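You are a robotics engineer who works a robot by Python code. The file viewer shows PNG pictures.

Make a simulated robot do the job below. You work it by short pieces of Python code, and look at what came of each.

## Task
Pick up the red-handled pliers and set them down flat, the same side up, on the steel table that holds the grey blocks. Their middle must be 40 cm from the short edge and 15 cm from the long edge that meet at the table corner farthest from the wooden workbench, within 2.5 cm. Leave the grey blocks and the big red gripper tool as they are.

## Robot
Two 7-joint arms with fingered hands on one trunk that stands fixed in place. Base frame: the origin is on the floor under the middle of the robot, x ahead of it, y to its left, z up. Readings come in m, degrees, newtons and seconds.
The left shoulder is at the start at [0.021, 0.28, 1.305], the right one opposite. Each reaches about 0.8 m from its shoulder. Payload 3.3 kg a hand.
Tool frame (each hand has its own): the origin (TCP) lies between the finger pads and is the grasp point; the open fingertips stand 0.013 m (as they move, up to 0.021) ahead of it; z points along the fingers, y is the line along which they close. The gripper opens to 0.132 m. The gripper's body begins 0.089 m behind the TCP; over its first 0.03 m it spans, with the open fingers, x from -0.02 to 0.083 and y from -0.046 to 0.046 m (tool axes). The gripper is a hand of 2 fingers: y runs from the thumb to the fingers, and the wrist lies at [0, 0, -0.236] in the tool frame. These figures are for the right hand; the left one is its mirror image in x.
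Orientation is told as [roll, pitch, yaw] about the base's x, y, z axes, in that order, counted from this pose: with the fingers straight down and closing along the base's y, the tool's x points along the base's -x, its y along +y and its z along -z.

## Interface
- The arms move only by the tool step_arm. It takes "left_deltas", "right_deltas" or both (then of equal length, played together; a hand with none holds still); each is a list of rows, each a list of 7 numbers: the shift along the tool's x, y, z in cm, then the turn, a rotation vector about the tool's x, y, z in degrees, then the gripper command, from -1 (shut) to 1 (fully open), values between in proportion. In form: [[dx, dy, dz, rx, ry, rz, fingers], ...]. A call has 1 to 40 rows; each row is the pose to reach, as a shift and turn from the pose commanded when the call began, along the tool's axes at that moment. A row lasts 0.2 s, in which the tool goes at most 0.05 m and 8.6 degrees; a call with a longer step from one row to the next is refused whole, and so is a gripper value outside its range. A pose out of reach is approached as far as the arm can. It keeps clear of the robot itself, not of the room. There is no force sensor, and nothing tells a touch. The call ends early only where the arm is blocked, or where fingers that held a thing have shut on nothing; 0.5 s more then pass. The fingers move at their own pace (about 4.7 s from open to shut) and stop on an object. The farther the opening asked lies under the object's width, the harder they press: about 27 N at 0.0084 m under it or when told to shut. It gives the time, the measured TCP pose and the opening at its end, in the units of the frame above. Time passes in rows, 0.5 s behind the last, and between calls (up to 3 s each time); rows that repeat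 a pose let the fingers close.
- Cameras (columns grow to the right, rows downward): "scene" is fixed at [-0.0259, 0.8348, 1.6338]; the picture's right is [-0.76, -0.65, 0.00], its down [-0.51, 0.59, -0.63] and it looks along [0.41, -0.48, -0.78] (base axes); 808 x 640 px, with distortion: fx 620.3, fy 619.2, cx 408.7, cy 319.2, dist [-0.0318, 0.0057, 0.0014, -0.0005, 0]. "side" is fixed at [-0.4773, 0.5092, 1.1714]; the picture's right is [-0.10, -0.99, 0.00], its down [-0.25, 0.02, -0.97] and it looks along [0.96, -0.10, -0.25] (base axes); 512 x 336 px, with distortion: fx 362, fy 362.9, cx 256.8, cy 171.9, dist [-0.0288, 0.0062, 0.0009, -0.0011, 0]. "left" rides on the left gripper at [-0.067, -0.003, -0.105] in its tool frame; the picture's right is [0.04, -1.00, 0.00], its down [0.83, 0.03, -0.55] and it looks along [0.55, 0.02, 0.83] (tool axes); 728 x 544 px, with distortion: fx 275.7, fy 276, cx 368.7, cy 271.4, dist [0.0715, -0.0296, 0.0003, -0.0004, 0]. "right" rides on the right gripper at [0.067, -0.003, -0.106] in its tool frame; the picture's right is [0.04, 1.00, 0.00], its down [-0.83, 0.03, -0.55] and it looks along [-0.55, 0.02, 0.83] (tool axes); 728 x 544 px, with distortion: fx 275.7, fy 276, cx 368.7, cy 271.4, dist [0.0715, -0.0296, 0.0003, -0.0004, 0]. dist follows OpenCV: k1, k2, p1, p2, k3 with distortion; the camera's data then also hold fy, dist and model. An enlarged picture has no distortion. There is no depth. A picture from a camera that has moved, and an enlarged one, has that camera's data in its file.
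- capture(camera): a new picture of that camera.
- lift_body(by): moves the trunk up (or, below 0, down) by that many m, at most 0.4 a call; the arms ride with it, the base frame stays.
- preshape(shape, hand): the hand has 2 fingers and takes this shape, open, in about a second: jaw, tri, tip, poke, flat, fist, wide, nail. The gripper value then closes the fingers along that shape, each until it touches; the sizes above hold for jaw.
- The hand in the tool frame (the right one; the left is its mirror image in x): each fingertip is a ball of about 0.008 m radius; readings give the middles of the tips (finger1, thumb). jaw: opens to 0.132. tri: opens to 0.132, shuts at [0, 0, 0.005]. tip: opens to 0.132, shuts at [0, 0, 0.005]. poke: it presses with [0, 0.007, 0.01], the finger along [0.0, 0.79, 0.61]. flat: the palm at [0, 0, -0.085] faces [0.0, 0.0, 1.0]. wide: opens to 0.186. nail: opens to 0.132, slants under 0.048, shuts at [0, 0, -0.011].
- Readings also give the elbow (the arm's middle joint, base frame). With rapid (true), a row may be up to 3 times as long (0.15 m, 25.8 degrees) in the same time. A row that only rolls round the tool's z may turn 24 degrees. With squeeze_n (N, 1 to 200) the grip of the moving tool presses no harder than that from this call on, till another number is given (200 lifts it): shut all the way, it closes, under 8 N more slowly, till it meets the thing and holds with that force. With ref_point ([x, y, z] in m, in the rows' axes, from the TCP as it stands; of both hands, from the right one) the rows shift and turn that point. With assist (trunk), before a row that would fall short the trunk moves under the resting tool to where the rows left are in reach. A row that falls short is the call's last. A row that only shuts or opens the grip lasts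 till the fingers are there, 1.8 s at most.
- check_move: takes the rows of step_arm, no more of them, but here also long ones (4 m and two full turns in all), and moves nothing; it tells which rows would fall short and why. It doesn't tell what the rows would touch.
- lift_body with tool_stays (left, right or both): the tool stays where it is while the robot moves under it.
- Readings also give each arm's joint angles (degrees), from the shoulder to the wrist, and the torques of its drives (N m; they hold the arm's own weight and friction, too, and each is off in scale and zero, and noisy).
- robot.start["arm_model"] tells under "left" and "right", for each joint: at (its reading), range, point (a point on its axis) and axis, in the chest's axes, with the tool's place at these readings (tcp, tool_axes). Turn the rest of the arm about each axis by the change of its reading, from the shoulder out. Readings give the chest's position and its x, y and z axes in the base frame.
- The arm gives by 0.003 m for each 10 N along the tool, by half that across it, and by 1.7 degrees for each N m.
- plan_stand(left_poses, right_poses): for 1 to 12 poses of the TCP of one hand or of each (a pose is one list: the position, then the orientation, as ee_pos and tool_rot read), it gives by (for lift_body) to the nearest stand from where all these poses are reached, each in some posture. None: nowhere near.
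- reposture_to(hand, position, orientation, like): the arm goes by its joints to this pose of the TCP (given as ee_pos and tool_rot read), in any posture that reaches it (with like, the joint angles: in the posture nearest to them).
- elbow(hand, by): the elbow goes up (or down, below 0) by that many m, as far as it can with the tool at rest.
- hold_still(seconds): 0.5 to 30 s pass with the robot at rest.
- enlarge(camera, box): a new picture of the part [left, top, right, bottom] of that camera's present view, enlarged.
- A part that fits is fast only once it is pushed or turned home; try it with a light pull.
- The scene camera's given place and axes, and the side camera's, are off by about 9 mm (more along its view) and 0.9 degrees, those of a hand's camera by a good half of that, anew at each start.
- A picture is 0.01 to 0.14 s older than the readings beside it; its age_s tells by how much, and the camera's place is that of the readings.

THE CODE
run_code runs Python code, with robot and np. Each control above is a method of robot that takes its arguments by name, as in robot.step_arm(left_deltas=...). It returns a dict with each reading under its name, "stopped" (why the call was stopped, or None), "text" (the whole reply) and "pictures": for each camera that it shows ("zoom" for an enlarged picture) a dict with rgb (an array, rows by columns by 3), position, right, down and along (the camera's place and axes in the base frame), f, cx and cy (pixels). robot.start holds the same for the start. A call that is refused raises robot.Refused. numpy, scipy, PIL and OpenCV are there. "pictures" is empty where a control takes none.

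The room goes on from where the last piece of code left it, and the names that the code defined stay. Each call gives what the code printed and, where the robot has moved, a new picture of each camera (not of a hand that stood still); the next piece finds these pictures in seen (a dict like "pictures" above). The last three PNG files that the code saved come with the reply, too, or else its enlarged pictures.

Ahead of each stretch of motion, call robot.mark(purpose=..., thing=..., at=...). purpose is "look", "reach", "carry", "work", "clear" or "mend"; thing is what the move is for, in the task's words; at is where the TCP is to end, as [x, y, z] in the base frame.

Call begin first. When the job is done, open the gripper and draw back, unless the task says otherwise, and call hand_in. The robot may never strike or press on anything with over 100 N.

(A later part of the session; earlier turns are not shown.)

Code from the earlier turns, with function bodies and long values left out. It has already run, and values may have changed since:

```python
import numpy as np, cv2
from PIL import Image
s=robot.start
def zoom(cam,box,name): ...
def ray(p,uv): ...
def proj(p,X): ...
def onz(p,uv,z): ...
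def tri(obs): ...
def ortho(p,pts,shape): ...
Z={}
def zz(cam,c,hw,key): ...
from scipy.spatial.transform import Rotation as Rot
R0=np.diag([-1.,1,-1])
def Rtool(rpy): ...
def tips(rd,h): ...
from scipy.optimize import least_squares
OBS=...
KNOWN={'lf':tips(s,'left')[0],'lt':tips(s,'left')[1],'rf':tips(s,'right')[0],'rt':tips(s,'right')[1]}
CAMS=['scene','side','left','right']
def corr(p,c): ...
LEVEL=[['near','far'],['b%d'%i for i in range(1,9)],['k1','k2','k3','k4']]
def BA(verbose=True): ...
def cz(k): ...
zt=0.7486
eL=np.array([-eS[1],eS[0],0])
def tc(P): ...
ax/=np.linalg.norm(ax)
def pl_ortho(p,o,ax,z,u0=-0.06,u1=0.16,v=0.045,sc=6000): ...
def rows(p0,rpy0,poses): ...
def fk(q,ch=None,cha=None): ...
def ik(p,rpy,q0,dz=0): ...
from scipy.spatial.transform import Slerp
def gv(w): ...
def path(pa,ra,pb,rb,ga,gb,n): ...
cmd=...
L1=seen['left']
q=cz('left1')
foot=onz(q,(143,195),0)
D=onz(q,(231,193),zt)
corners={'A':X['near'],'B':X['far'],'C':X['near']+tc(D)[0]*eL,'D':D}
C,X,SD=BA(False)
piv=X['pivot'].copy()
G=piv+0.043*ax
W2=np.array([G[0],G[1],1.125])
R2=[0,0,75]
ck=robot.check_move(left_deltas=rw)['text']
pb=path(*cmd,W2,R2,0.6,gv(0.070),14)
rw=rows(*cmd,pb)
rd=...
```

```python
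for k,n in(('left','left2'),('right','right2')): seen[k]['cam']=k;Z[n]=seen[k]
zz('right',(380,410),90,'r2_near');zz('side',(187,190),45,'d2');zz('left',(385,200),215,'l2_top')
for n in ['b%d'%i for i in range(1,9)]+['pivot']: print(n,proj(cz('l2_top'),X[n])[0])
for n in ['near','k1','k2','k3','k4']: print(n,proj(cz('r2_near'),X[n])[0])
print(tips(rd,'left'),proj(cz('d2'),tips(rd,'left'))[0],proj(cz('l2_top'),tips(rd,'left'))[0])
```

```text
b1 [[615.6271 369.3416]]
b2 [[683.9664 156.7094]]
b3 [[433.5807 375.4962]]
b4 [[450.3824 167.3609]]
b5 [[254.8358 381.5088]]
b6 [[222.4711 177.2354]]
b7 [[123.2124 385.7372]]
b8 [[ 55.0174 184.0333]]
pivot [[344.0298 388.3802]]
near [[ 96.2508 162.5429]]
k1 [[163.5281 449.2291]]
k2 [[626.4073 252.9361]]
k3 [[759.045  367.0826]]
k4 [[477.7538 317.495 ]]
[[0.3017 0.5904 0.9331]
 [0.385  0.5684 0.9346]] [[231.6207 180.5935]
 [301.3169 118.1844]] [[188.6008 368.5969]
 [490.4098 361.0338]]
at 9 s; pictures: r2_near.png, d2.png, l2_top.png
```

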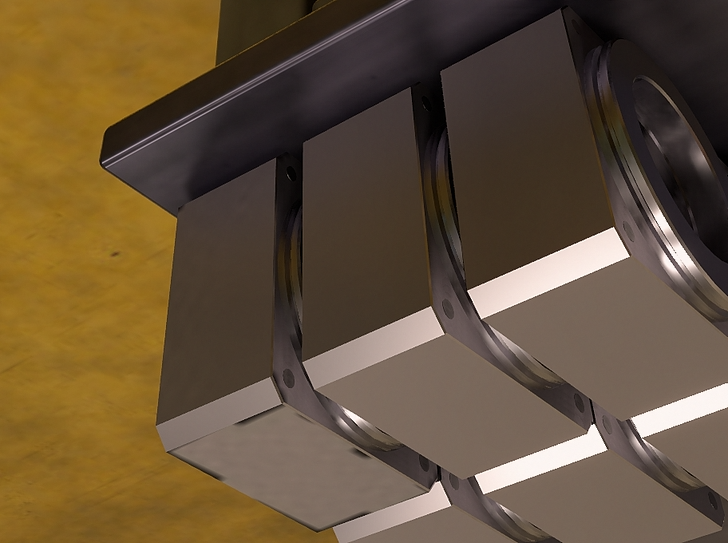

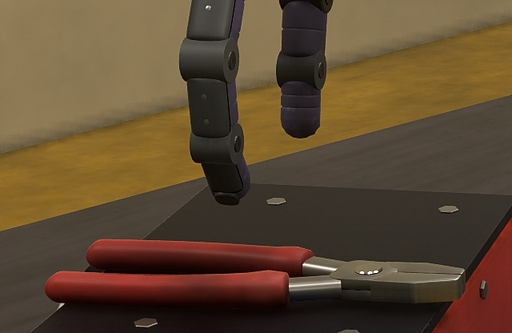

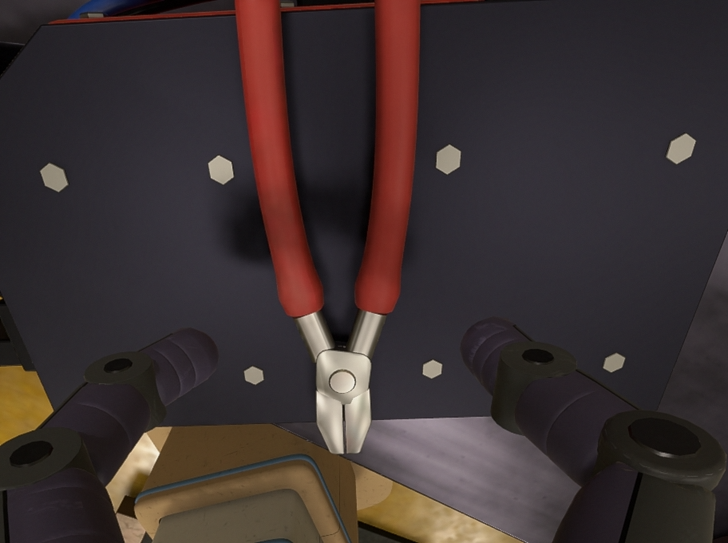

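```python
for n,uv in dict(b1=(614,362.5),b2=(681,149),b3=(432.5,369),b4=(448.5,159.5),b5=(253.5,375.5),b6=(220.5,170),b8=(54,177.5),pivot=(342.5,382)).items(): OBS[n].append(('l2_top',uv))
for n,uv in dict(near=(100,166),k1=(165,451),k2=(630,256),k4=(481,319)).items(): OBS[n].append(('r2_near',uv))
rd2=robot.capture(camera='left');print({k:rd2.get(k) for k in('left_ee_pos','left_tool_rot','left_fingertips')},rd2['text'][:300])
for k in('left0','left1','left2','l1_top','l2_top'): print(k,Z[k]['position'],Z[k]['along'])
def cam_in_tool(p,r): R=Rtool(r['left_tool_rot']);return R.T@(p['position']-r['left_ee_pos']),R.T@p['along']
print(cam_in_tool(Z['left0'],s),cam_in_tool(Z['l2_top'],rd))
zz('left',(370,250),115,'l2_tips')
```

```text
{'left_ee_pos': None, 'left_tool_rot': None, 'left_fingertips': None} taken
left0 [0.424  0.4041 1.3428] [-0.554   0.022  -0.8323]
left1 [0.4227 0.4827 1.3121] [-0.4863  0.5089 -0.7103]
left2 [0.3628 0.6452 1.0418] [-0.161  -0.527  -0.8344]
l1_top [0.4227 0.4827 1.3121] [-0.4863  0.5089 -0.7103]
l2_top [0.3628 0.6452 1.0418] [-0.161  -0.527  -0.8344]
(array([-0.0664, -0.0021, -0.1057]), array([0.5511, 0.0235, 0.8342])) (array([-0.0685, -0.0024, -0.1029]), array([0.5522, 0.022 , 0.8334]))
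at 9 s; pictures: l2_tips.png
```

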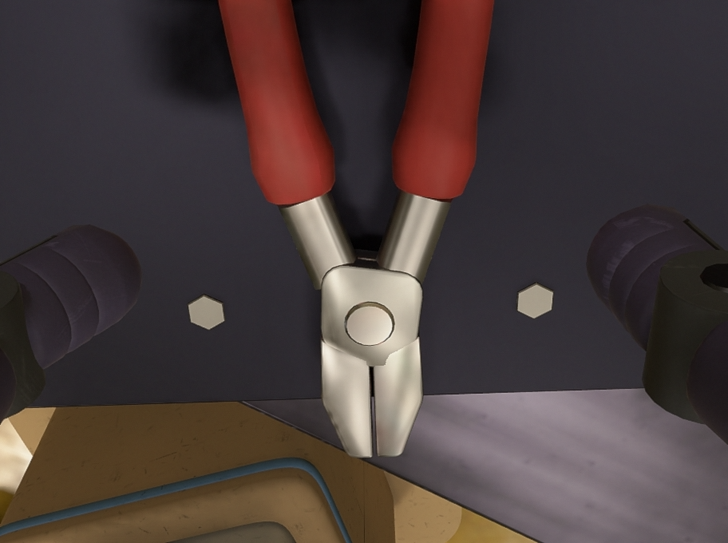

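```python
CT=np.array([-0.0667,-0.0026,-0.1054])
A0=Rtool(s['left_tool_rot']).T@np.c_[Z['left0']['right'],Z['left0']['down'],Z['left0']['along']]
def tcp_from_cam(p):
    R=np.c_[p['right'],p['down'],p['along']]@A0.T;U,_,V=np.linalg.svd(R);R=U@V
    return p['position']-R@CT,R
pn,Rn=tcp_from_cam(Z['left2']);print('tcp now',pn,Rot.from_matrix(Rn@R0).as_euler('xyz',degrees=True))
tn=pn+np.array(rd['left_fingertips'])@Rn.T
OBS['lf2']=[('l2_tips',(84,279)),('d2',(230,186))];OBS['lt2']=[('l2_tips',(645,259)),('d2',(300,120))]
KNOWN['lf2'],KNOWN['lt2']=tn
def view(k): p=Z[k];return (p['cam'],)+tuple(np.round(p['position'],4))
def BA(verbose=True):
    names=list(OBS)
    views=sorted({view(k) for n in names for k,_ in OBS[n] if Z[k]['cam'] in('left','right')});nv=len(views);o0=24+6*nv
    X0=np.array([tri([(Z[k],uv) for k,uv in OBS[n]])[0] if n not in KNOWN else KNOWN[n] for n in names])
    def res(x,show=False):
        C=dict(zip(CAMS,x[:24].reshape(4,6)));Vv=dict(zip(views,x[24:o0].reshape(nv,6)));X=dict(zip(names,x[o0:].reshape(-1,3)));r=[]
        for c in CAMS:
            sc=1 if c in('scene','side') else .6
            r+=list(C[c][:3]/(0.007*sc))+list(C[c][3:]/(np.radians(.7)*sc))
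        for v in views: r+=list(Vv[v][:3]/0.0005)+list(Vv[v][3:]/np.radians(0.08))
        cache={}
        for n in names:
            for k,uv in OBS[n]:
                if k not in cache: cache[k]=corr(Z[k],C[Z[k]['cam']]+Vv.get(view(k),0))
                q=cache[k];u,z,_=proj(q,X[n]);e=u[0]-uv
                sig=np.hypot(1.0 if n not in KNOWN else 2,q['f']/z[0]*(.002 if n in('chip','fbolt') else 0.0002 if n[0]=='b' else 0.0006))
                r+=list(e/sig)
                if show and np.abs(e/sig).max()>1: print(n,k,e.round(1),end='; ')
            if n in KNOWN: r+=list((X[n]-KNOWN[n])/0.0007)
        r.append(X['chip'][2]/0.002)
        for L in LEVEL:
            z=np.array([X[n][2] for n in L]);r+=list((z-z.mean())/0.0003)
        return np.array(r)
    o=least_squares(res,np.r_[np.zeros(o0),X0.ravel()],x_scale=0.01)
    if verbose: res(o.x,True)
    sd=np.sqrt(np.diag(np.linalg.inv(o.jac.T@o.jac)))
    print('cost',o.cost,len(o.fun)-len(o.x))
    return dict(zip(CAMS,o.x[:24].reshape(4,6))),dict(zip(names,o.x[o0:].reshape(-1,3))),dict(zip(names,sd[o0:].reshape(-1,3)))
C,X,SD=BA()
for c in C: print(c,C[c][:3],np.degrees(C[c][3:]))
for n in('near','far','pivot','b3','b6','lf2','lt2'): print(n,X[n],SD[n])
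h1=tri([(cz('zs'),(115,427)),(cz('zl'),(97,173)),(cz('zd'),(117,120))])[0];h2=tri([(cz('zs'),(189,549)),(cz('zl'),(109,320)),(cz('zd'),(83,147))])[0]
piv=X['pivot'].copy();ax=(h1+h2)/2-piv;ax[2]=0;ax/=np.linalg.norm(ax);print(h1,h2,np.degrees(np.arctan2(ax[1],ax[0])),'G',piv+0.043*ax)
print('plate corner',tri([(cz('s_top'),(378,12)),(cz('l_top'),(479,101)),(cz('zd'),(459,72)),(cz('r_top'),(176,482))]))
print('plate corner',tri([(cz('s_top'),(93,159)),(cz('l_top'),(213,29)),(cz('zd'),(207,61))]))
Image.fromarray(np.vstack([pl_ortho(cz(k),piv,ax,0.8755) for k in('zs','left2')])).save('o.png')
print(robot.check_move(left_deltas=[[0,0,0,0,0,0,gv(0.07)]])['text'])
```

```text
tcp now [0.3436 0.5813 0.9364] [-0.2108 -0.0215 75.1297]
k3 s_near [ 2.1 -1.7]; k3 d_near [-1.9 -0.1]; cost 22.639651902295604 136
scene [-0.0005 -0.0022 -0.0012] [ 0.5235 -0.2073 -0.0433]
side [ 0.0062 -0.0025 -0.0033] [ 0.0648 -0.0268  0.1631]
left [ 0.0007  0.0068 -0.0086] [ 0.4682 -0.2161 -0.3599]
right [ 0.0001 -0.0048  0.0061] [ 0.0611  0.5812 -0.0723]
near [ 0.6744 -0.0487  0.7469] [0.0015 0.0012 0.0014]
far [1.167  0.3872 0.7468] [0.0023 0.0014 0.0014]
pivot [0.3332 0.5402 0.8813] [0.0006 0.0005 0.0008]
b3 [0.3713 0.5274 0.8687] [0.0005 0.0005 0.0007]
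b6 [0.3153 0.6301 0.8687] [0.0006 0.0005 0.0007]
lf2 [0.3015 0.5918 0.9307] [0.0006 0.0005 0.0006]
lt2 [0.3859 0.5701 0.9323] [0.0005 0.0005 0.0006]
[0.3856 0.6579 0.8741] [0.3456 0.6685 0.8743] 75.24442489346254 G [0.3442 0.5818 0.8813]
plate corner (array([0.4689, 0.4725, 0.8673]), [0.0007, 0.0005, 0.0003, 0.0002])
plate corner (array([0.5082, 0.6236, 0.8672]), [0.0003, 0.0003, 0.0002])
every row is in reach
left fingertips at the last pose, as now bent (base frame): [[0.302, 0.592, 0.933], [0.385, 0.569, 0.933]]
at 9 s; pictures: scene, side, o.png
```

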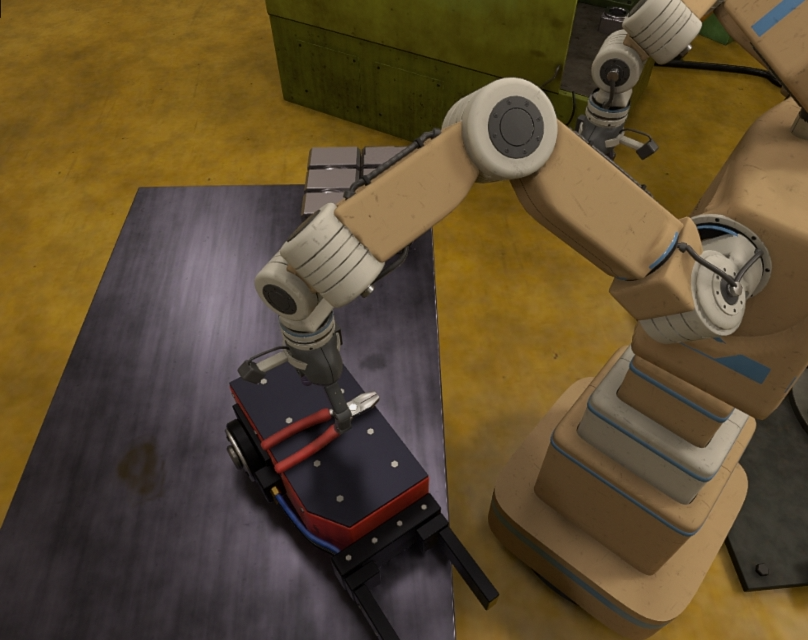

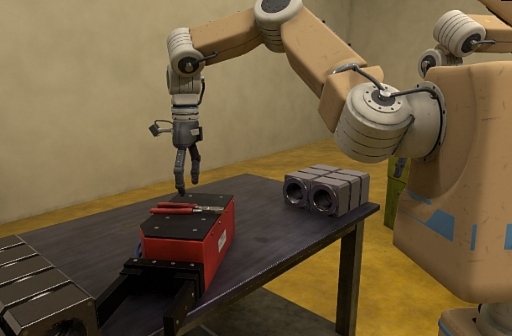

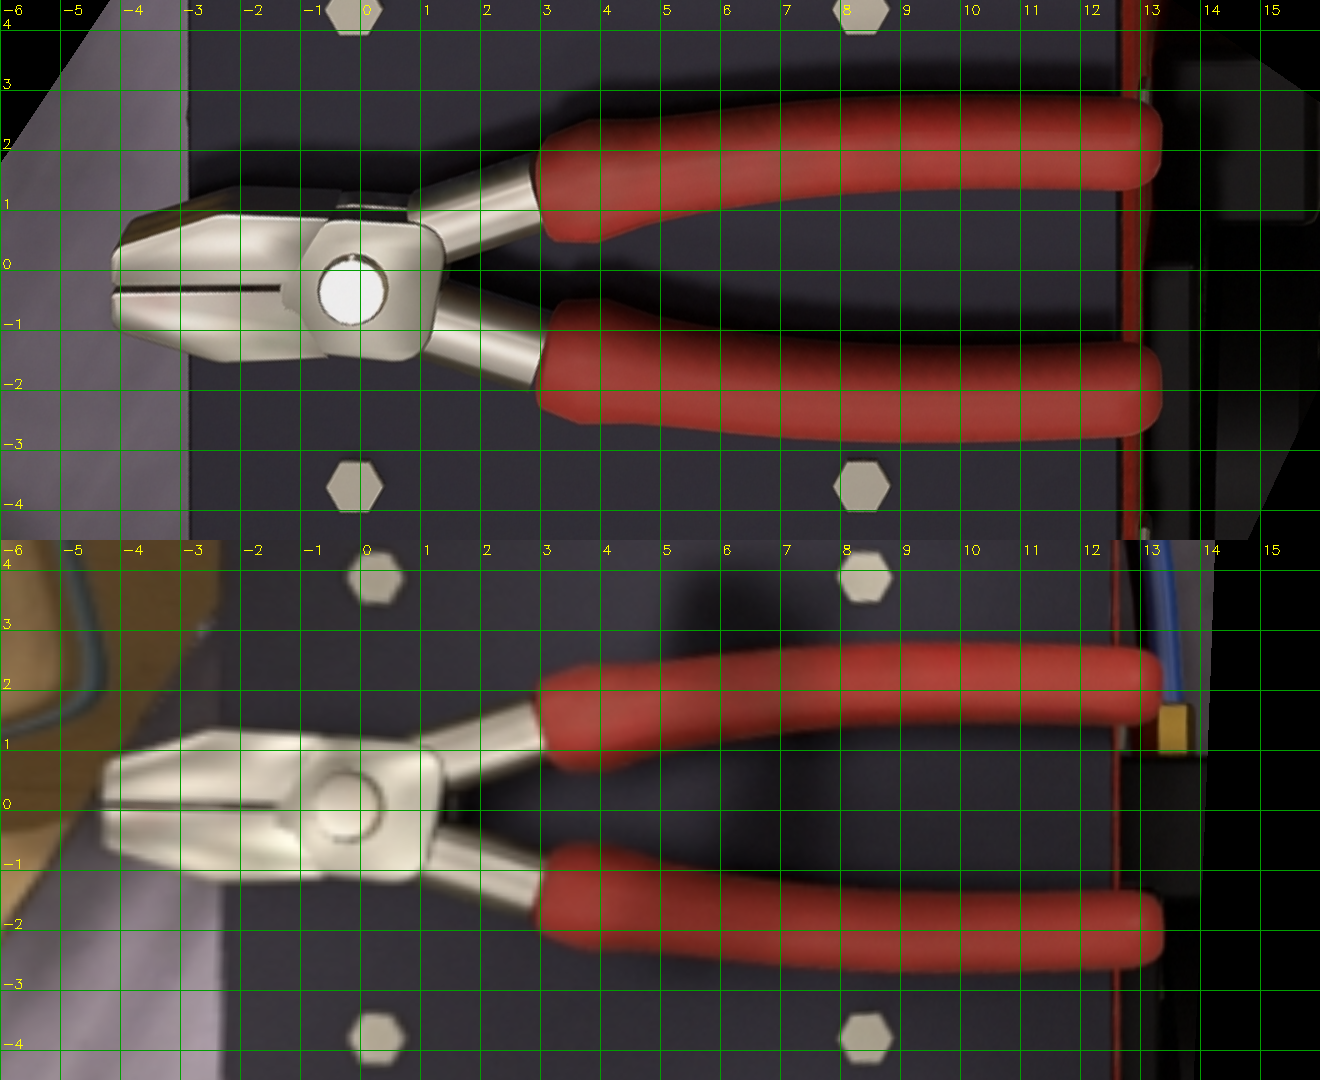

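```python
G=piv+0.043*ax;G[2]=0.8815
rn=Rot.from_matrix(Rn@R0).as_euler('xyz',degrees=True)
RG=[0,0,75.2]
poses=[(pn+(G-pn)*u,rn+(np.array(RG)-rn)*u,gv(0.064)) for u in(0.25,0.55,0.78,0.93,1.0)]
robot.mark(purpose='reach',thing='red-handled pliers',at=[float(v) for v in G])
rd=robot.step_arm(left_deltas=rows(pn,rn,poses))
def show(rd): print({k:v for k,v in rd.items() if k.startswith('left') or k in('stopped','t')})
show(rd)
```

```text
{'stopped': None, 't': 10.2, 'left_ee_pos': [0.3454, 0.5802, 0.8842], 'left_tool_rot': [0.0, -0.2, 75.0], 'left_width': 0.064, 'left_shape': 'jaw', 'left_fingertips': [[-0.0002, 0.0401, 0.0048], [0.0001, -0.041, 0.0049]], 'left_joint angles': [126.4, 15.8, 114.2, 86.4, 57.3, 33.6, -30.3], 'left_joint torques': [8.71, -3.79, -0.9, -2.77, 0.23, -0.03, 0.02], 'left_elbow': [0.2646, 0.3846, 1.2551], "left joints allow a turn about the tool's z of": [150.0, -230.0]}
at 10 s; pictures: scene, left, side
```

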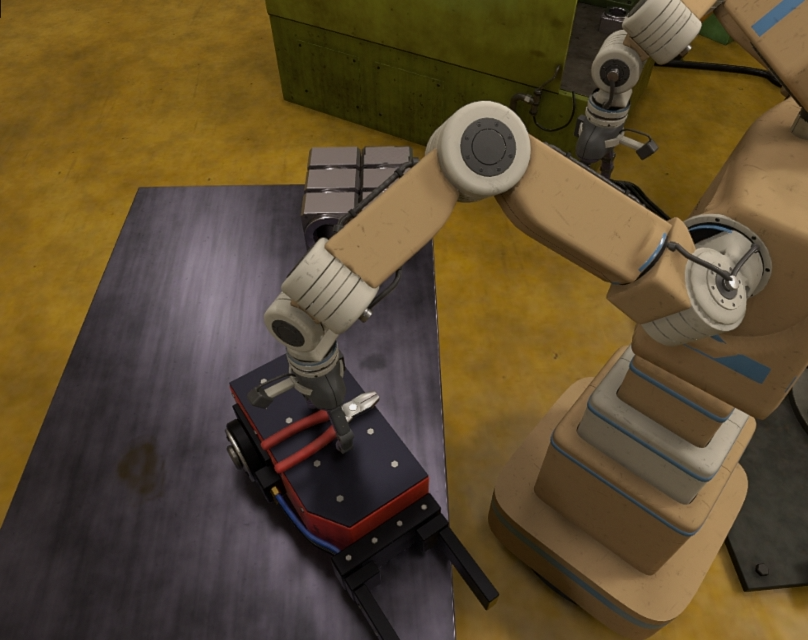

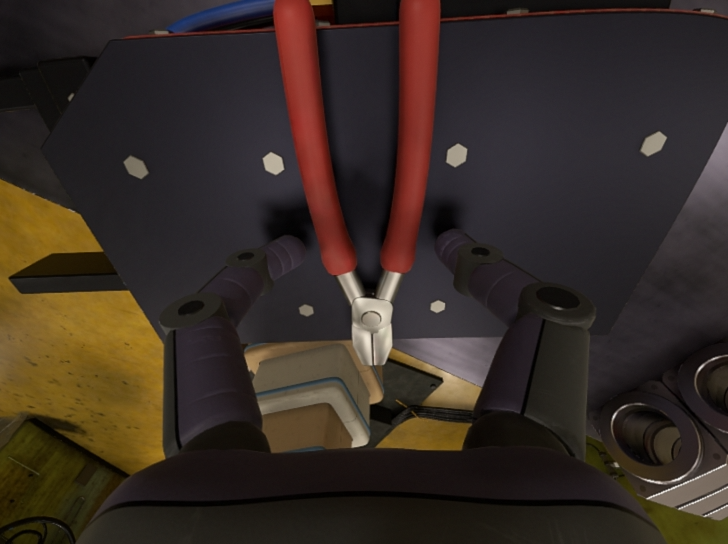

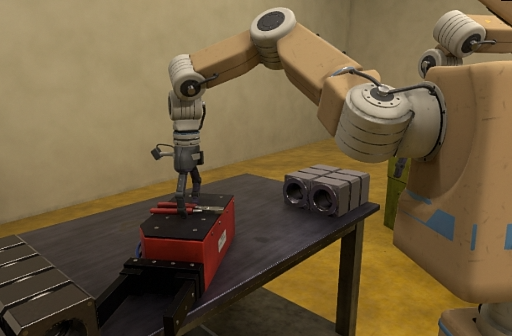

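```python
seen['left']['cam']='left';Z['left3']=seen['left']
pn,Rn=tcp_from_cam(Z['left3']);print(pn)
zz('side',(187,203),43,'d3');zz('left',(370,240),125,'l3');zz('scene',(345,425),68,'s3')
print(tcp_from_cam(Z['l3'])[0])
for n in('b3','b4','b5','b6','pivot'): print(n,proj(cz('l3'),X[n])[0])
tn=pn+np.array(rd['left_fingertips'])@Rn.T;print(tn,proj(cz('d3'),tn)[0],proj(cz('d3'),[*tn[0,:2],0.8675])[0])
```

```text
[0.3446 0.5803 0.8815]
[0.3446 0.5803 0.8815]
b3 [[561.2141 465.7408]]
b4 [[612.7073  23.638 ]]
b5 [[173.5965 477.6242]]
b6 [[78.3407 48.2769]]
pivot [[365.5807 503.4633]]
[[0.306  0.5909 0.8767]
 [0.3842 0.5695 0.8766]] [[240.0934 241.6901]
 [309.1089 172.591 ]] [[241.3469 264.0893]]
at 10 s; pictures: d3.png, l3.png, s3.png
```

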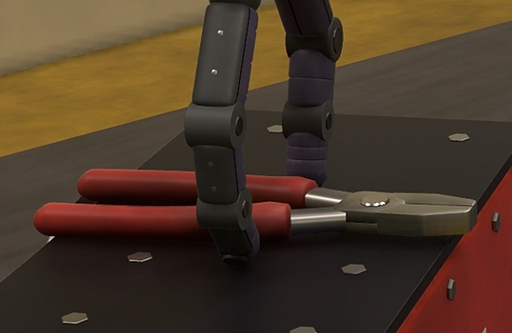

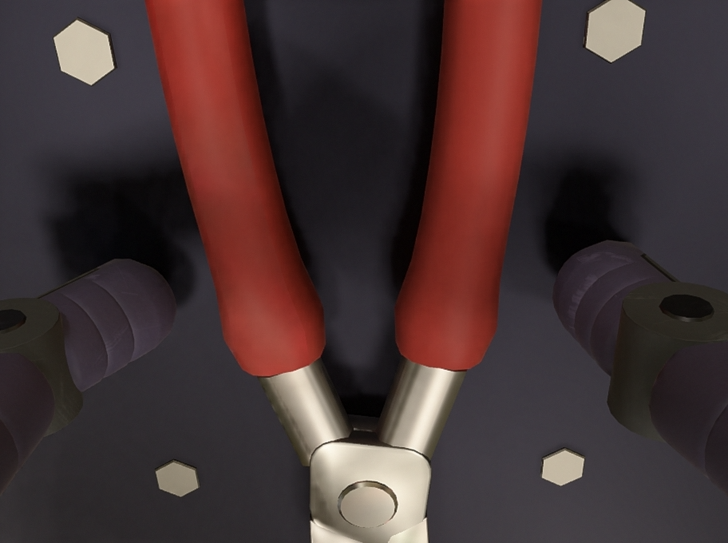

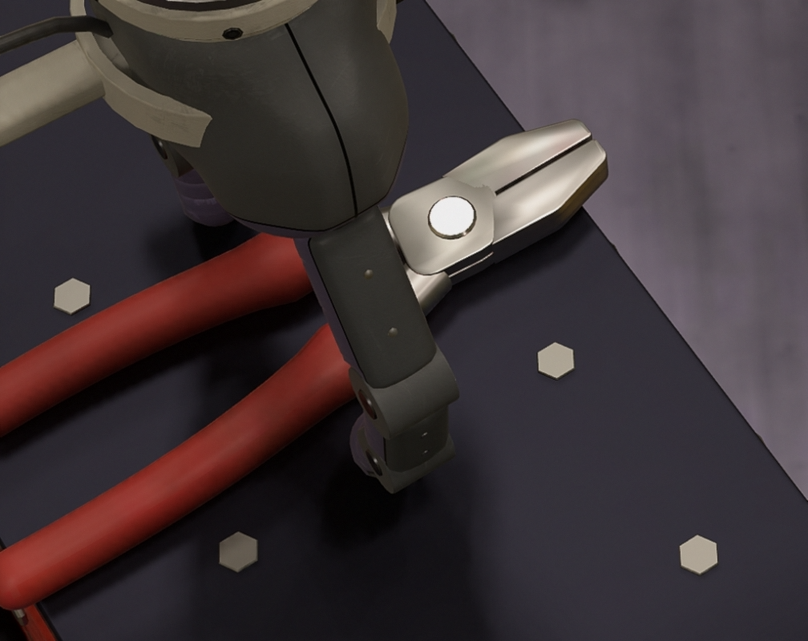

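```python
robot.mark(purpose='reach',thing='red-handled pliers',at=[float(G[0]),float(G[1]),0.8807])
rd=robot.step_arm(left_deltas=[[0,0.04,0.08,0,0,0,gv(0.060)],[0,0.04,0.08,0,0,0,-1]],squeeze_n=22);show(rd)
rg_=rd
pg=robot.capture(camera='left')['pictures']['left'];pg['cam']='left';Z['left4']=pg;print(tcp_from_cam(pg)[0])
zz('side',(187,203),43,'d4')
if 0.042<rd['left_width']<0.053:
    robot.mark(purpose='carry',thing='red-handled pliers',at=[float(G[0]),float(G[1]),0.925])
    rd=robot.step_arm(left_deltas=[[0,0,-d,0,0,0,-1] for d in(0.5,1.3,2.2,3.3,4.4)]);show(rd)
    zz('side',(187,195),43,'d5')
```

```text
{'stopped': None, 't': 11.3, 'left_ee_pos': [0.3455, 0.5804, 0.8828], 'left_tool_rot': [-0.1, -0.1, 75.0], 'left_width': 0.0444, 'left_shape': 'jaw', 'left_fingertips': [[-0.0004, 0.0289, 0.0042], [0.0007, -0.0299, 0.0045]], 'left_joint angles': [126.3, 16.0, 114.4, 86.2, 57.4, 33.6, -30.2], 'left_joint torques': [8.89, -3.51, -1.88, -2.33, -0.33, 0.07, -0.02], 'left_elbow': [0.2661, 0.3856, 1.2538], "left joints allow a turn about the tool's z of": [150.0, -230.0]}
[0.3448 0.5815 0.8815]
{'stopped': None, 't': 12.8, 'left_ee_pos': [0.3434, 0.5817, 0.9259], 'left_tool_rot': [-0.1, 0.0, 74.9], 'left_width': 0.0436, 'left_shape': 'jaw', 'left_fingertips': [[-0.0004, 0.0289, 0.0042], [-0.0002, -0.0288, 0.0041]], 'left_joint angles': [131.6, 15.1, 111.5, 84.9, 60.0, 39.4, -28.6], 'left_joint torques': [10.31, -5.16, -2.27, -4.15, 0.03, 0.06, -0.02], 'left_elbow': [0.2512, 0.3814, 1.2753], "left joints allow a turn about the tool's z of": [150.0, -230.0]}
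at 13 s; pictures: scene, left, side, d4.png, d5.png
```

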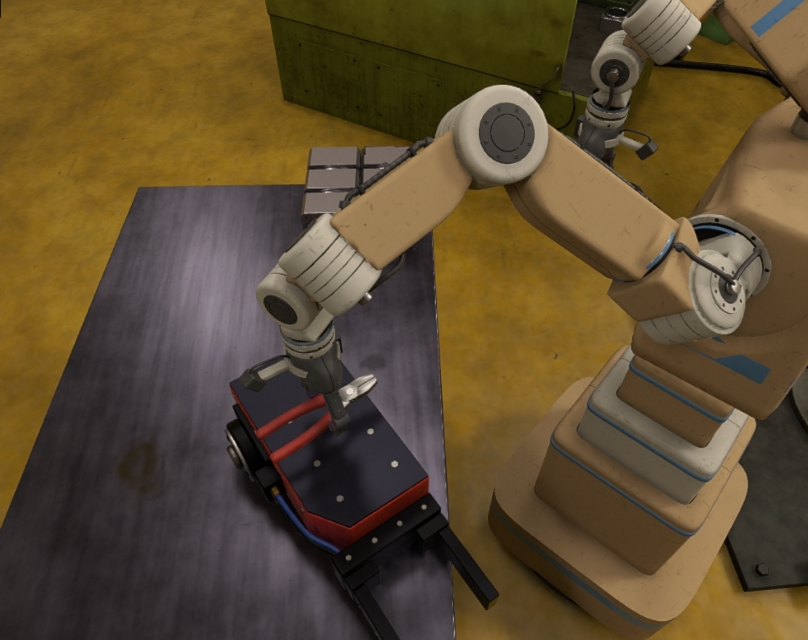

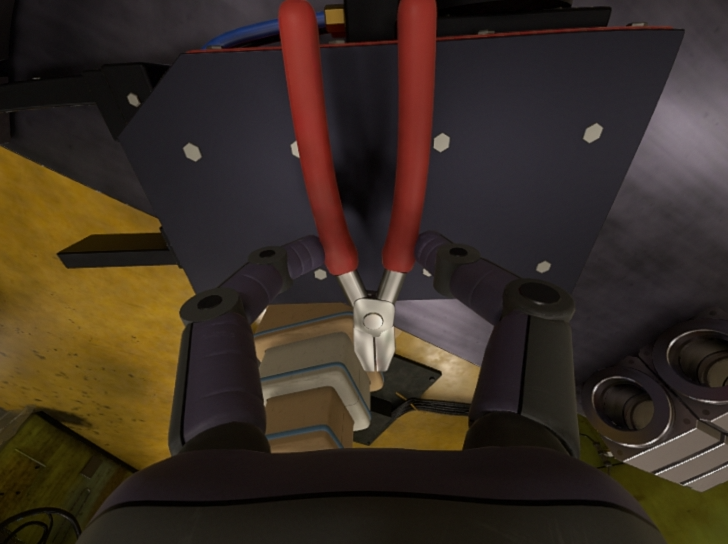

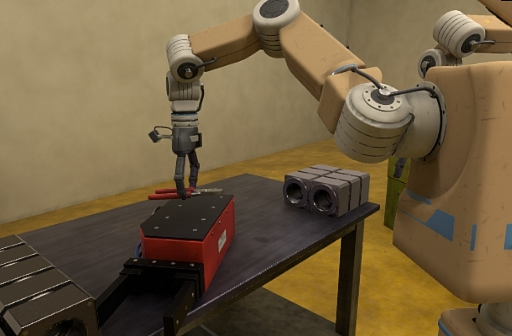

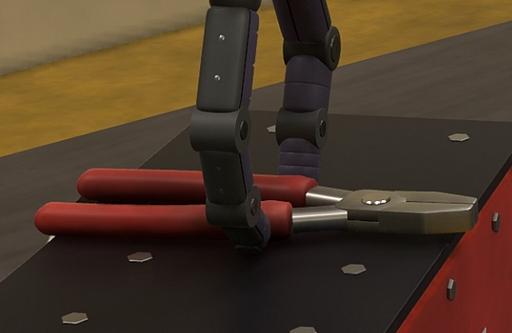

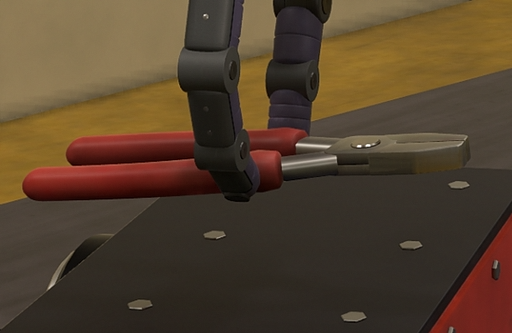

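```python
seen['left']['cam']='left';Z['left5']=seen['left']
pn,Rn=tcp_from_cam(Z['left5']);print(pn)
zz('side',(187,195),43,'d6');zz('scene',(318,418),75,'s6');zz('left',(365,190),250,'l6')
```

```text
[0.3421 0.5831 0.9233]
at 13 s; pictures: d6.png, s6.png, l6.png
```

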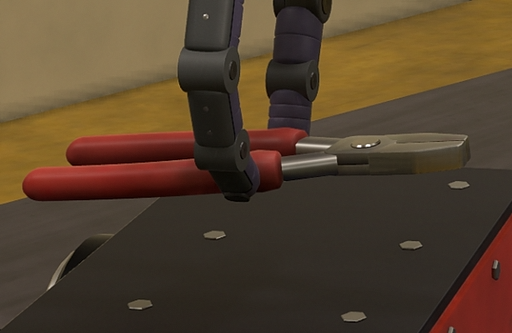

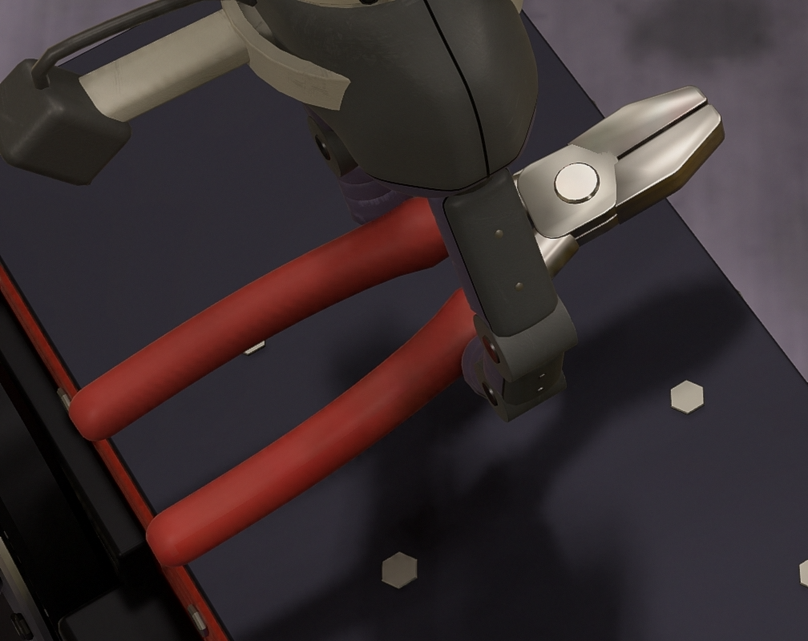

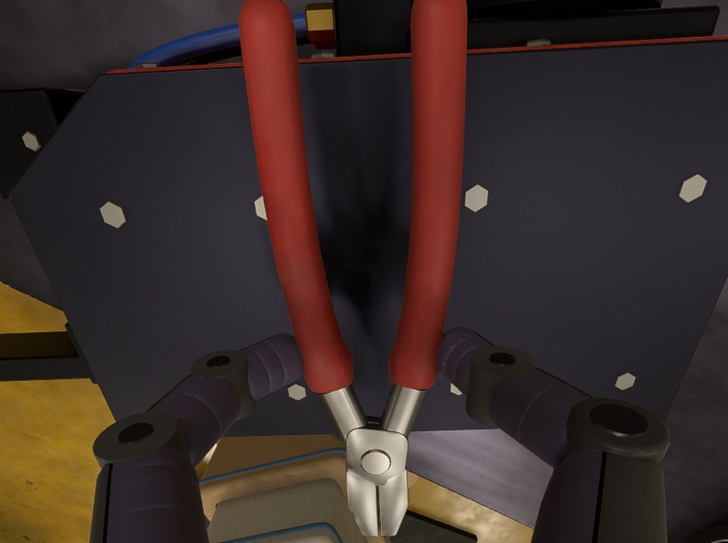

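```python
pv,e=tri([(cz('d6'),(365,142)),(cz('s6'),(576,181)),(cz('l6'),(376,463))]);print(pv,e)
tp,e=tri([(cz('s6'),(707,101)),(cz('l6'),(380,536))]);print(tp,e)
a1,e=tri([(cz('d6'),(81,152)),(cz('s6'),(96,414))]);print(a1,e)
a2,e=tri([(cz('d6'),(39,184)),(cz('s6'),(174,539))]);print(a2,e)
axn=(a1+a2)/2-(pv-[0,0,0.007]);axn/=np.linalg.norm(axn);ayn=a2-a1;ayn-=axn*(ayn@axn);ayn/=np.linalg.norm(ayn);azn=np.cross(axn,ayn)
Rp=np.c_[axn,ayn,azn];print('pliers rpy',Rot.from_matrix(Rp).as_euler('xyz',degrees=True))
mid=pv-0.007*azn+0.047*axn
Rp_t=Rn.T@Rp;mid_t=Rn.T@(mid-pn);print('mid in tool',mid_t)
zt=X['near'][2]
eS=X['far']-X['near'];eS[2]=0;eS/=np.linalg.norm(eS);eL=np.array([-eS[1],eS[0],0])
for k,uv in [('s_near',(656,640)),('s_top',(741,0)),('s_top',(773,590)),('l_top',(727,251)),('l_top',(457,513))]: print(k,tc(onz(cz(k),uv,zt)))
T=X['near']+0.40*eL+0.15*eS;T[2]=zt+0.007
pitch=Rot.from_matrix(Rp).as_euler('xyz',degrees=True)[1]
Rf=Rot.from_euler('z',58,degrees=True).as_matrix()@Rp_t.T
rf=Rot.from_matrix(Rf@R0).as_euler('xyz',degrees=True);rf[0]=0;Rf=Rtool(rf);pf=T-Rf@mid_t
print('T',T,'tcp final',pf,rf)
rn=Rot.from_matrix(Rn@R0).as_euler('xyz',degrees=True)
def ss(t): t=np.clip(t,0,1);return 3*t*t-2*t**3
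n=18;sl=Slerp([0,1],Rot.from_euler('xyz',[rn,rf],degrees=True));carry=[]
zend=pf[2]+0.018
for i in range(1,n+1):
    t=i/n;u=ss(t/0.72);p=pn+(pf-pn)*u;p[2]=pn[2]+0.012*np.sin(np.pi*min(t/0.55,1))+(zend-pn[2])*ss((t-0.5)/0.5)
    carry.append((p,sl(u).as_euler('xyz',degrees=True),-1))
from matplotlib.path import Path
poly=np.array([[0.469,0.4725],[0.508,0.624],[0.52,0.69],[0.2,0.76],[0.12,0.565]],'f4')
outl=np.array([[-0.088,0,-.007],[0.087,.028,-.007],[0.087,-.028,-.007],[0,.045,-.007],[0,-.045,-.007]])
for p,r,g in carry:
    R=Rtool(r);Q=p+R@mid_t+outl@(R@Rp_t).T
    print(p,'low',Q[:,2].min().round(3),'to tool',round(min(-cv2.pointPolygonTest(poly,(float(a[0]),float(a[1])),True) for a in Q),3),'minL',round(min(tc(a)[0] for a in Q),3))
print(robot.check_move(left_deltas=rows(pn,rn,carry+[(pf,rf,-1)]))['text'])
```

```text
[0.3324 0.5426 0.9259] [0.0001, 0.0002, 0.0002]
[0.3226 0.5046 0.9284] [0.0001, 0.0001]
[0.383  0.6606 0.91  ] [0.0, 0.0]
[0.3436 0.6705 0.9095] [0.0, 0.0]
pliers rpy [-0.692   4.1455 75.8906]
mid in tool [-0.0047 -0.0004  0.0077]
s_near [ 0.2288 -0.0008]
s_top [ 0.4284 -0.0013]
s_top [ 0.7825 -0.0003]
l_top [ 0.4551 -0.0013]
l_top [ 0.8126 -0.0007]
T [0.5216 0.3503 0.7539] tcp final [0.5184 0.3461 0.7613] [ 0.     -4.0491 57.0044]
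Traceback (most recent call last):
  File "code26", line 25, in <module>
    from matplotlib.path import Path
ModuleNotFoundError: No module named 'matplotlib'
at 13 s; pictures: none, as the robot has not moved
```

```python
poly=np.array([[0.469,0.4725],[0.508,0.624],[0.52,0.69],[0.2,0.76],[0.12,0.565]],'f4')
outl=np.array([[-0.088,0,-.007],[0.087,.028,-.007],[0.087,-.028,-.007],[0,.045,-.007],[0,-.045,-.007]])
for p,r,g in carry:
    R=Rtool(r);Q=p+R@mid_t+outl@(R@Rp_t).T
    print(p,'low',Q[:,2].min().round(3),'to tool',round(min(-cv2.pointPolygonTest(poly*1000,(float(a[0]*1000),float(a[1]*1000)),True)/1000 for a in Q),3),'minL',round(min(tc(a)[0] for a in Q),3))
print(max(np.linalg.norm(carry[i+1][0]-carry[i][0]) for i in range(n-1)))
print(robot.check_move(left_deltas=rows(pn,rn,carry+[(pf,rf,-1)]))['text'])
```

```text
[0.3451 0.5791 0.927 ] low 0.906 to tool -0.076 minL 0.641
[0.3534 0.5679 0.9304] low 0.909 to tool -0.067 minL 0.628
[0.3661 0.5509 0.9331] low 0.913 to tool -0.08 minL 0.609
[0.3821 0.5293 0.9348] low 0.915 to tool -0.093 minL 0.584
[0.4006 0.5045 0.9353] low 0.916 to tool -0.092 minL 0.555
[0.4205 0.4777 0.9346] low 0.916 to tool -0.063 minL 0.524
[0.4408 0.4504 0.9328] low 0.915 to tool -0.033 minL 0.489
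[0.4607 0.4237 0.9301] low 0.913 to tool -0.004 minL 0.455
[0.4791 0.3989 0.9267] low 0.91 to tool 0.023 minL 0.424
[0.495  0.3775 0.9184] low 0.903 to tool 0.047 minL 0.397
[0.5075 0.3607 0.9051] low 0.89 to tool 0.065 minL 0.375
[0.5156 0.3498 0.886 ] low 0.871 to tool 0.078 minL 0.361
[0.5184 0.3461 0.8632] low 0.848 to tool 0.082 minL 0.357
[0.5184 0.3461 0.8393] low 0.824 to tool 0.082 minL 0.357
[0.5184 0.3461 0.8166] low 0.802 to tool 0.082 minL 0.357
[0.5184 0.3461 0.7974] low 0.783 to tool 0.082 minL 0.357
[0.5184 0.3461 0.7842] low 0.769 to tool 0.082 minL 0.357
[0.5184 0.3461 0.7793] low 0.764 to tool 0.082 minL 0.357
0.03416426669442846
every row is in reach
left fingertips at the last pose, as now bent (base frame): [[0.497, 0.36, 0.759], [0.545, 0.33, 0.759]]
at 13 s; pictures: scene, side
```

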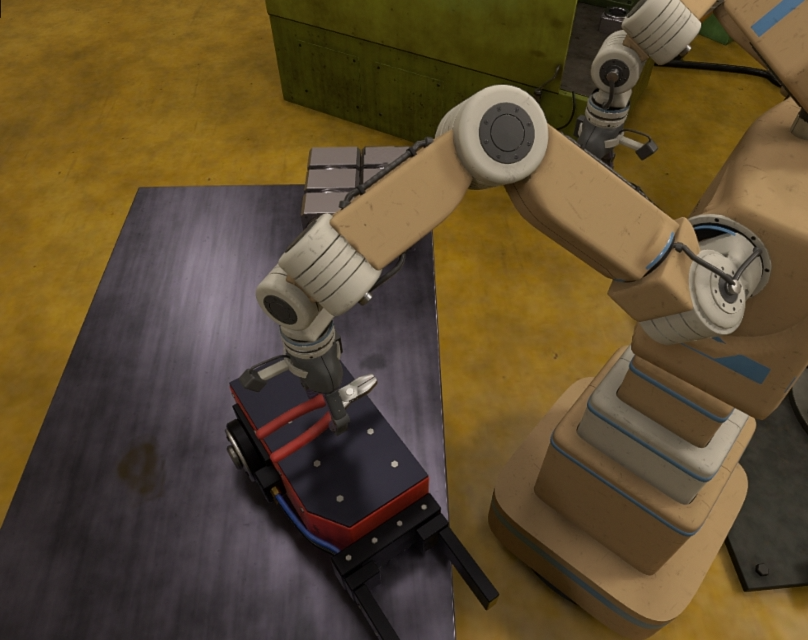

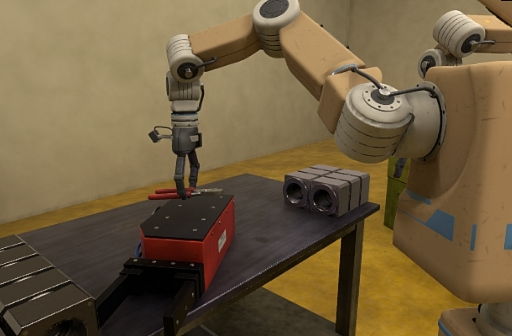

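```python
robot.mark(purpose='carry',thing='red-handled pliers',at=[float(v) for v in pf])
rd=robot.step_arm(left_deltas=rows(pn,rn,carry));show(rd)
```

```text
{'stopped': None, 't': 16.8, 'left_ee_pos': [0.5203, 0.3427, 0.7809], 'left_tool_rot': [-0.2, -4.0, 57.5], 'left_width': 0.0434, 'left_shape': 'jaw', 'left_fingertips': [[-0.0004, 0.0289, 0.0042], [-0.0002, -0.0288, 0.0041]], 'left_joint angles': [104.9, -11.5, 129.6, 62.2, 56.4, 26.8, 1.6], 'left_joint torques': [15.46, -0.8, -2.5, -2.52, -0.11, -0.05, -0.08], 'left_elbow': [0.3183, 0.2421, 1.1565], "left joints allow a turn about the tool's z of": [200.0, -180.0]}
at 17 s; pictures: scene, left, side
```

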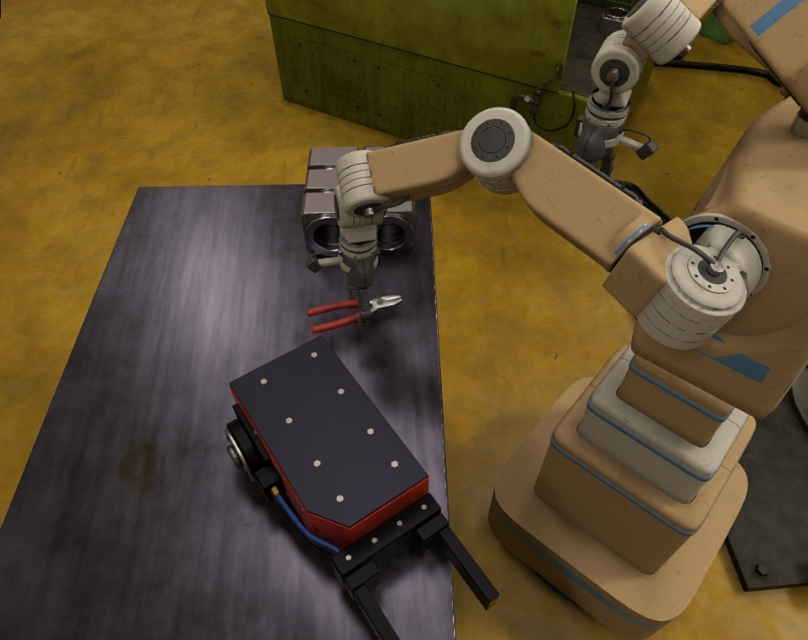

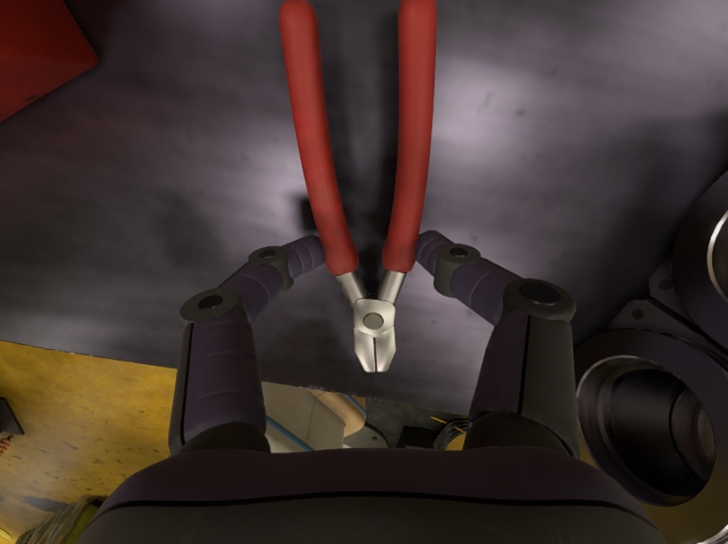

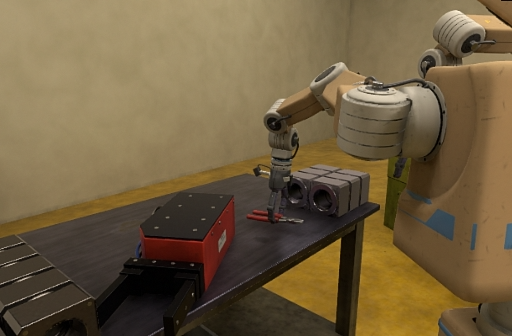

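```python
seen['left']['cam']='left';Z['left7']=seen['left']
pn,Rn=tcp_from_cam(Z['left7']);print(pn,'mid',pn+Rn@mid_t,tc(pn+Rn@mid_t))
for uv in[(0,340.5),(175,368),(290,385.5)]:
    o,v=ray(cz('left7'),uv);t=(-0.001-(o-X['near'])@eS)/(v@eS);print('edge',tc(onz(cz('left7'),uv,zt)),'z if on edge',(o+t*v)[2])
zz('side',(275,215),43,'d7');zz('scene',(356,312),68,'s7')
```

```text
[0.5205 0.3435 0.7787] mid [0.5237 0.3477 0.7713] [0.3967 0.1498]
edge [0.6313 0.0001] z if on edge 0.7460467268407707
edge [0.5125 0.0012] z if on edge 0.7452523458614099
edge [0.4261 0.0007] z if on edge 0.7456043743457075
at 17 s; pictures: d7.png, s7.png
```

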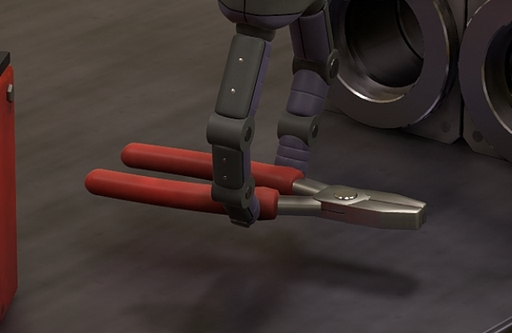

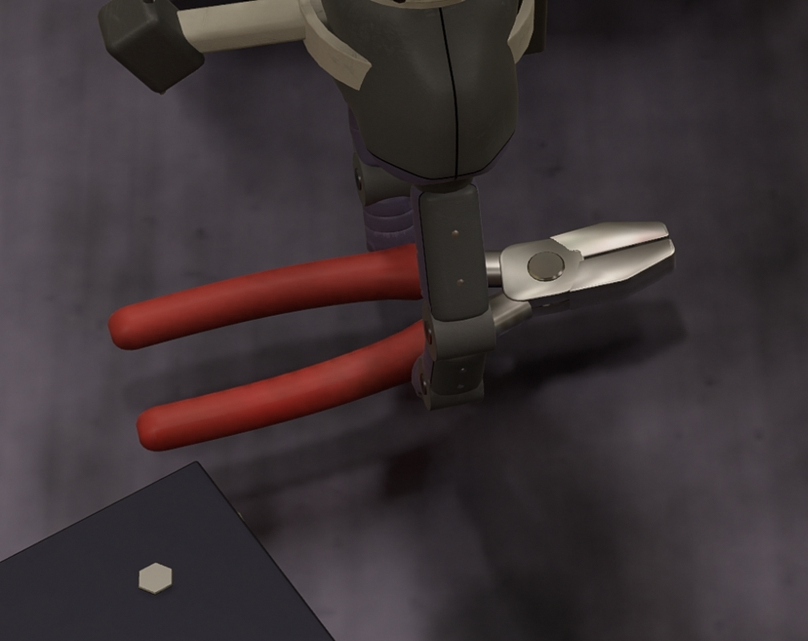

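```python
print(tri([(cz('d7'),(345,193)),(cz('s7'),(546,265))]),tri([(cz('d7'),(132,155)),(cz('s7'),(130,327))]),tri([(cz('d7'),(97,182)),(cz('s7'),(158,428))]))
rn=Rot.from_matrix(Rn@R0).as_euler('xyz',degrees=True)
poses=[(pn+0.003*eL*a-[0,0,d],rn,-1) for a,d in((.5,.006),(1,.012),(1,.016),(1,.019))]
robot.mark(purpose='carry',thing='red-handled pliers',at=[float(v) for v in poses[-1][0]])
rd=robot.step_arm(left_deltas=rows(pn,rn,poses));show(rd)
```

```text
(array([0.4988, 0.3081, 0.7791]), [0.0, 0.0]) (array([0.5831, 0.4053, 0.7716]), [0.0005, 0.0005]) (array([0.5488, 0.4266, 0.7706]), [0.0003, 0.0003])
{'stopped': None, 't': 17.9, 'left_ee_pos': [0.5176, 0.347, 0.7638], 'left_tool_rot': [-0.1, -4.0, 57.5], 'left_width': 0.0434, 'left_shape': 'jaw', 'left_fingertips': [[-0.0004, 0.0289, 0.0042], [-0.0002, -0.0288, 0.0041]], 'left_joint angles': [102.4, -10.7, 129.8, 60.5, 55.2, 25.9, 1.7], 'left_joint torques': [14.39, 0.46, -2.4, -2.79, -0.47, 0.11, 0.06], 'left_elbow': [0.3197, 0.2475, 1.1409], "left joints allow a turn about the tool's z of": [200.0, -180.0]}
at 18 s; pictures: scene, left, side
```

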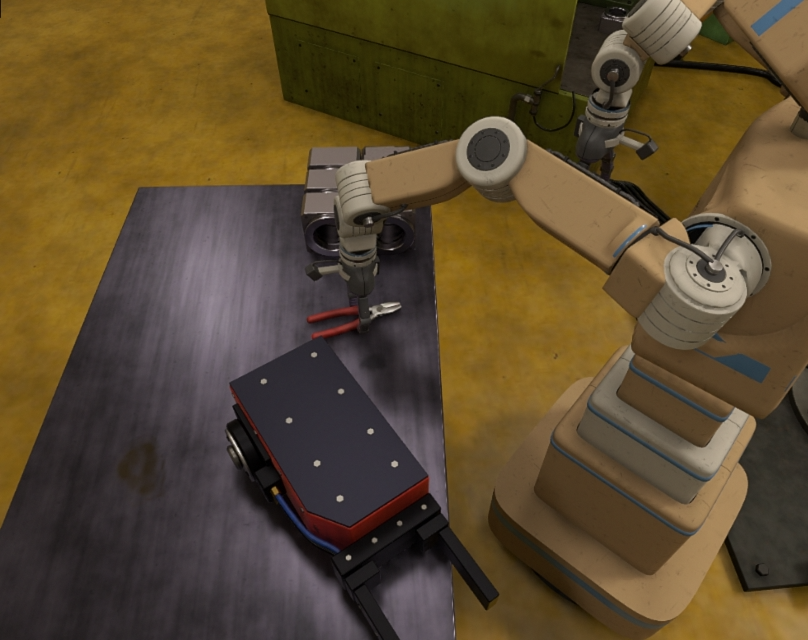

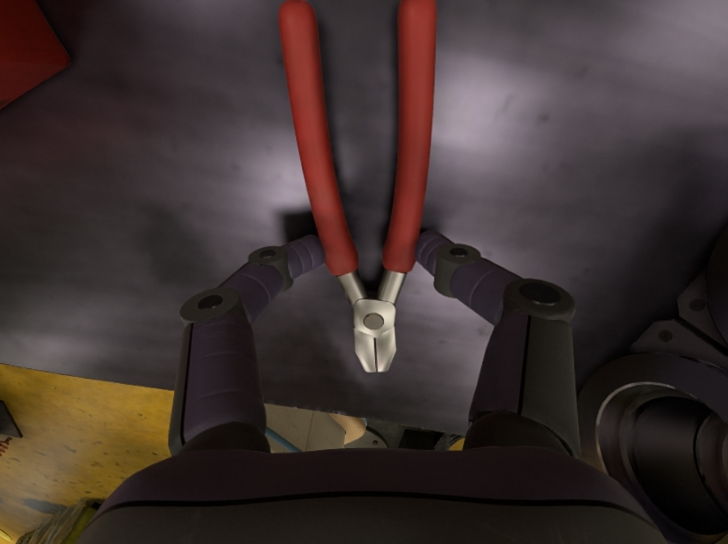

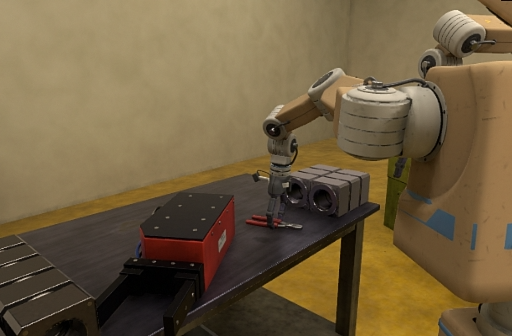

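```python
seen['left']['cam']='left';Z['left8']=seen['left']
pn,Rn=tcp_from_cam(Z['left8']);print(pn,'mid',pn+Rn@mid_t,tc(pn+Rn@mid_t))
zz('side',(275,215),43,'d8');zz('scene',(356,312),68,'s8')
```

```text
[0.5191 0.3461 0.7624] mid [0.5223 0.3502 0.755 ] [0.3995 0.1505]
at 18 s; pictures: d8.png, s8.png
```

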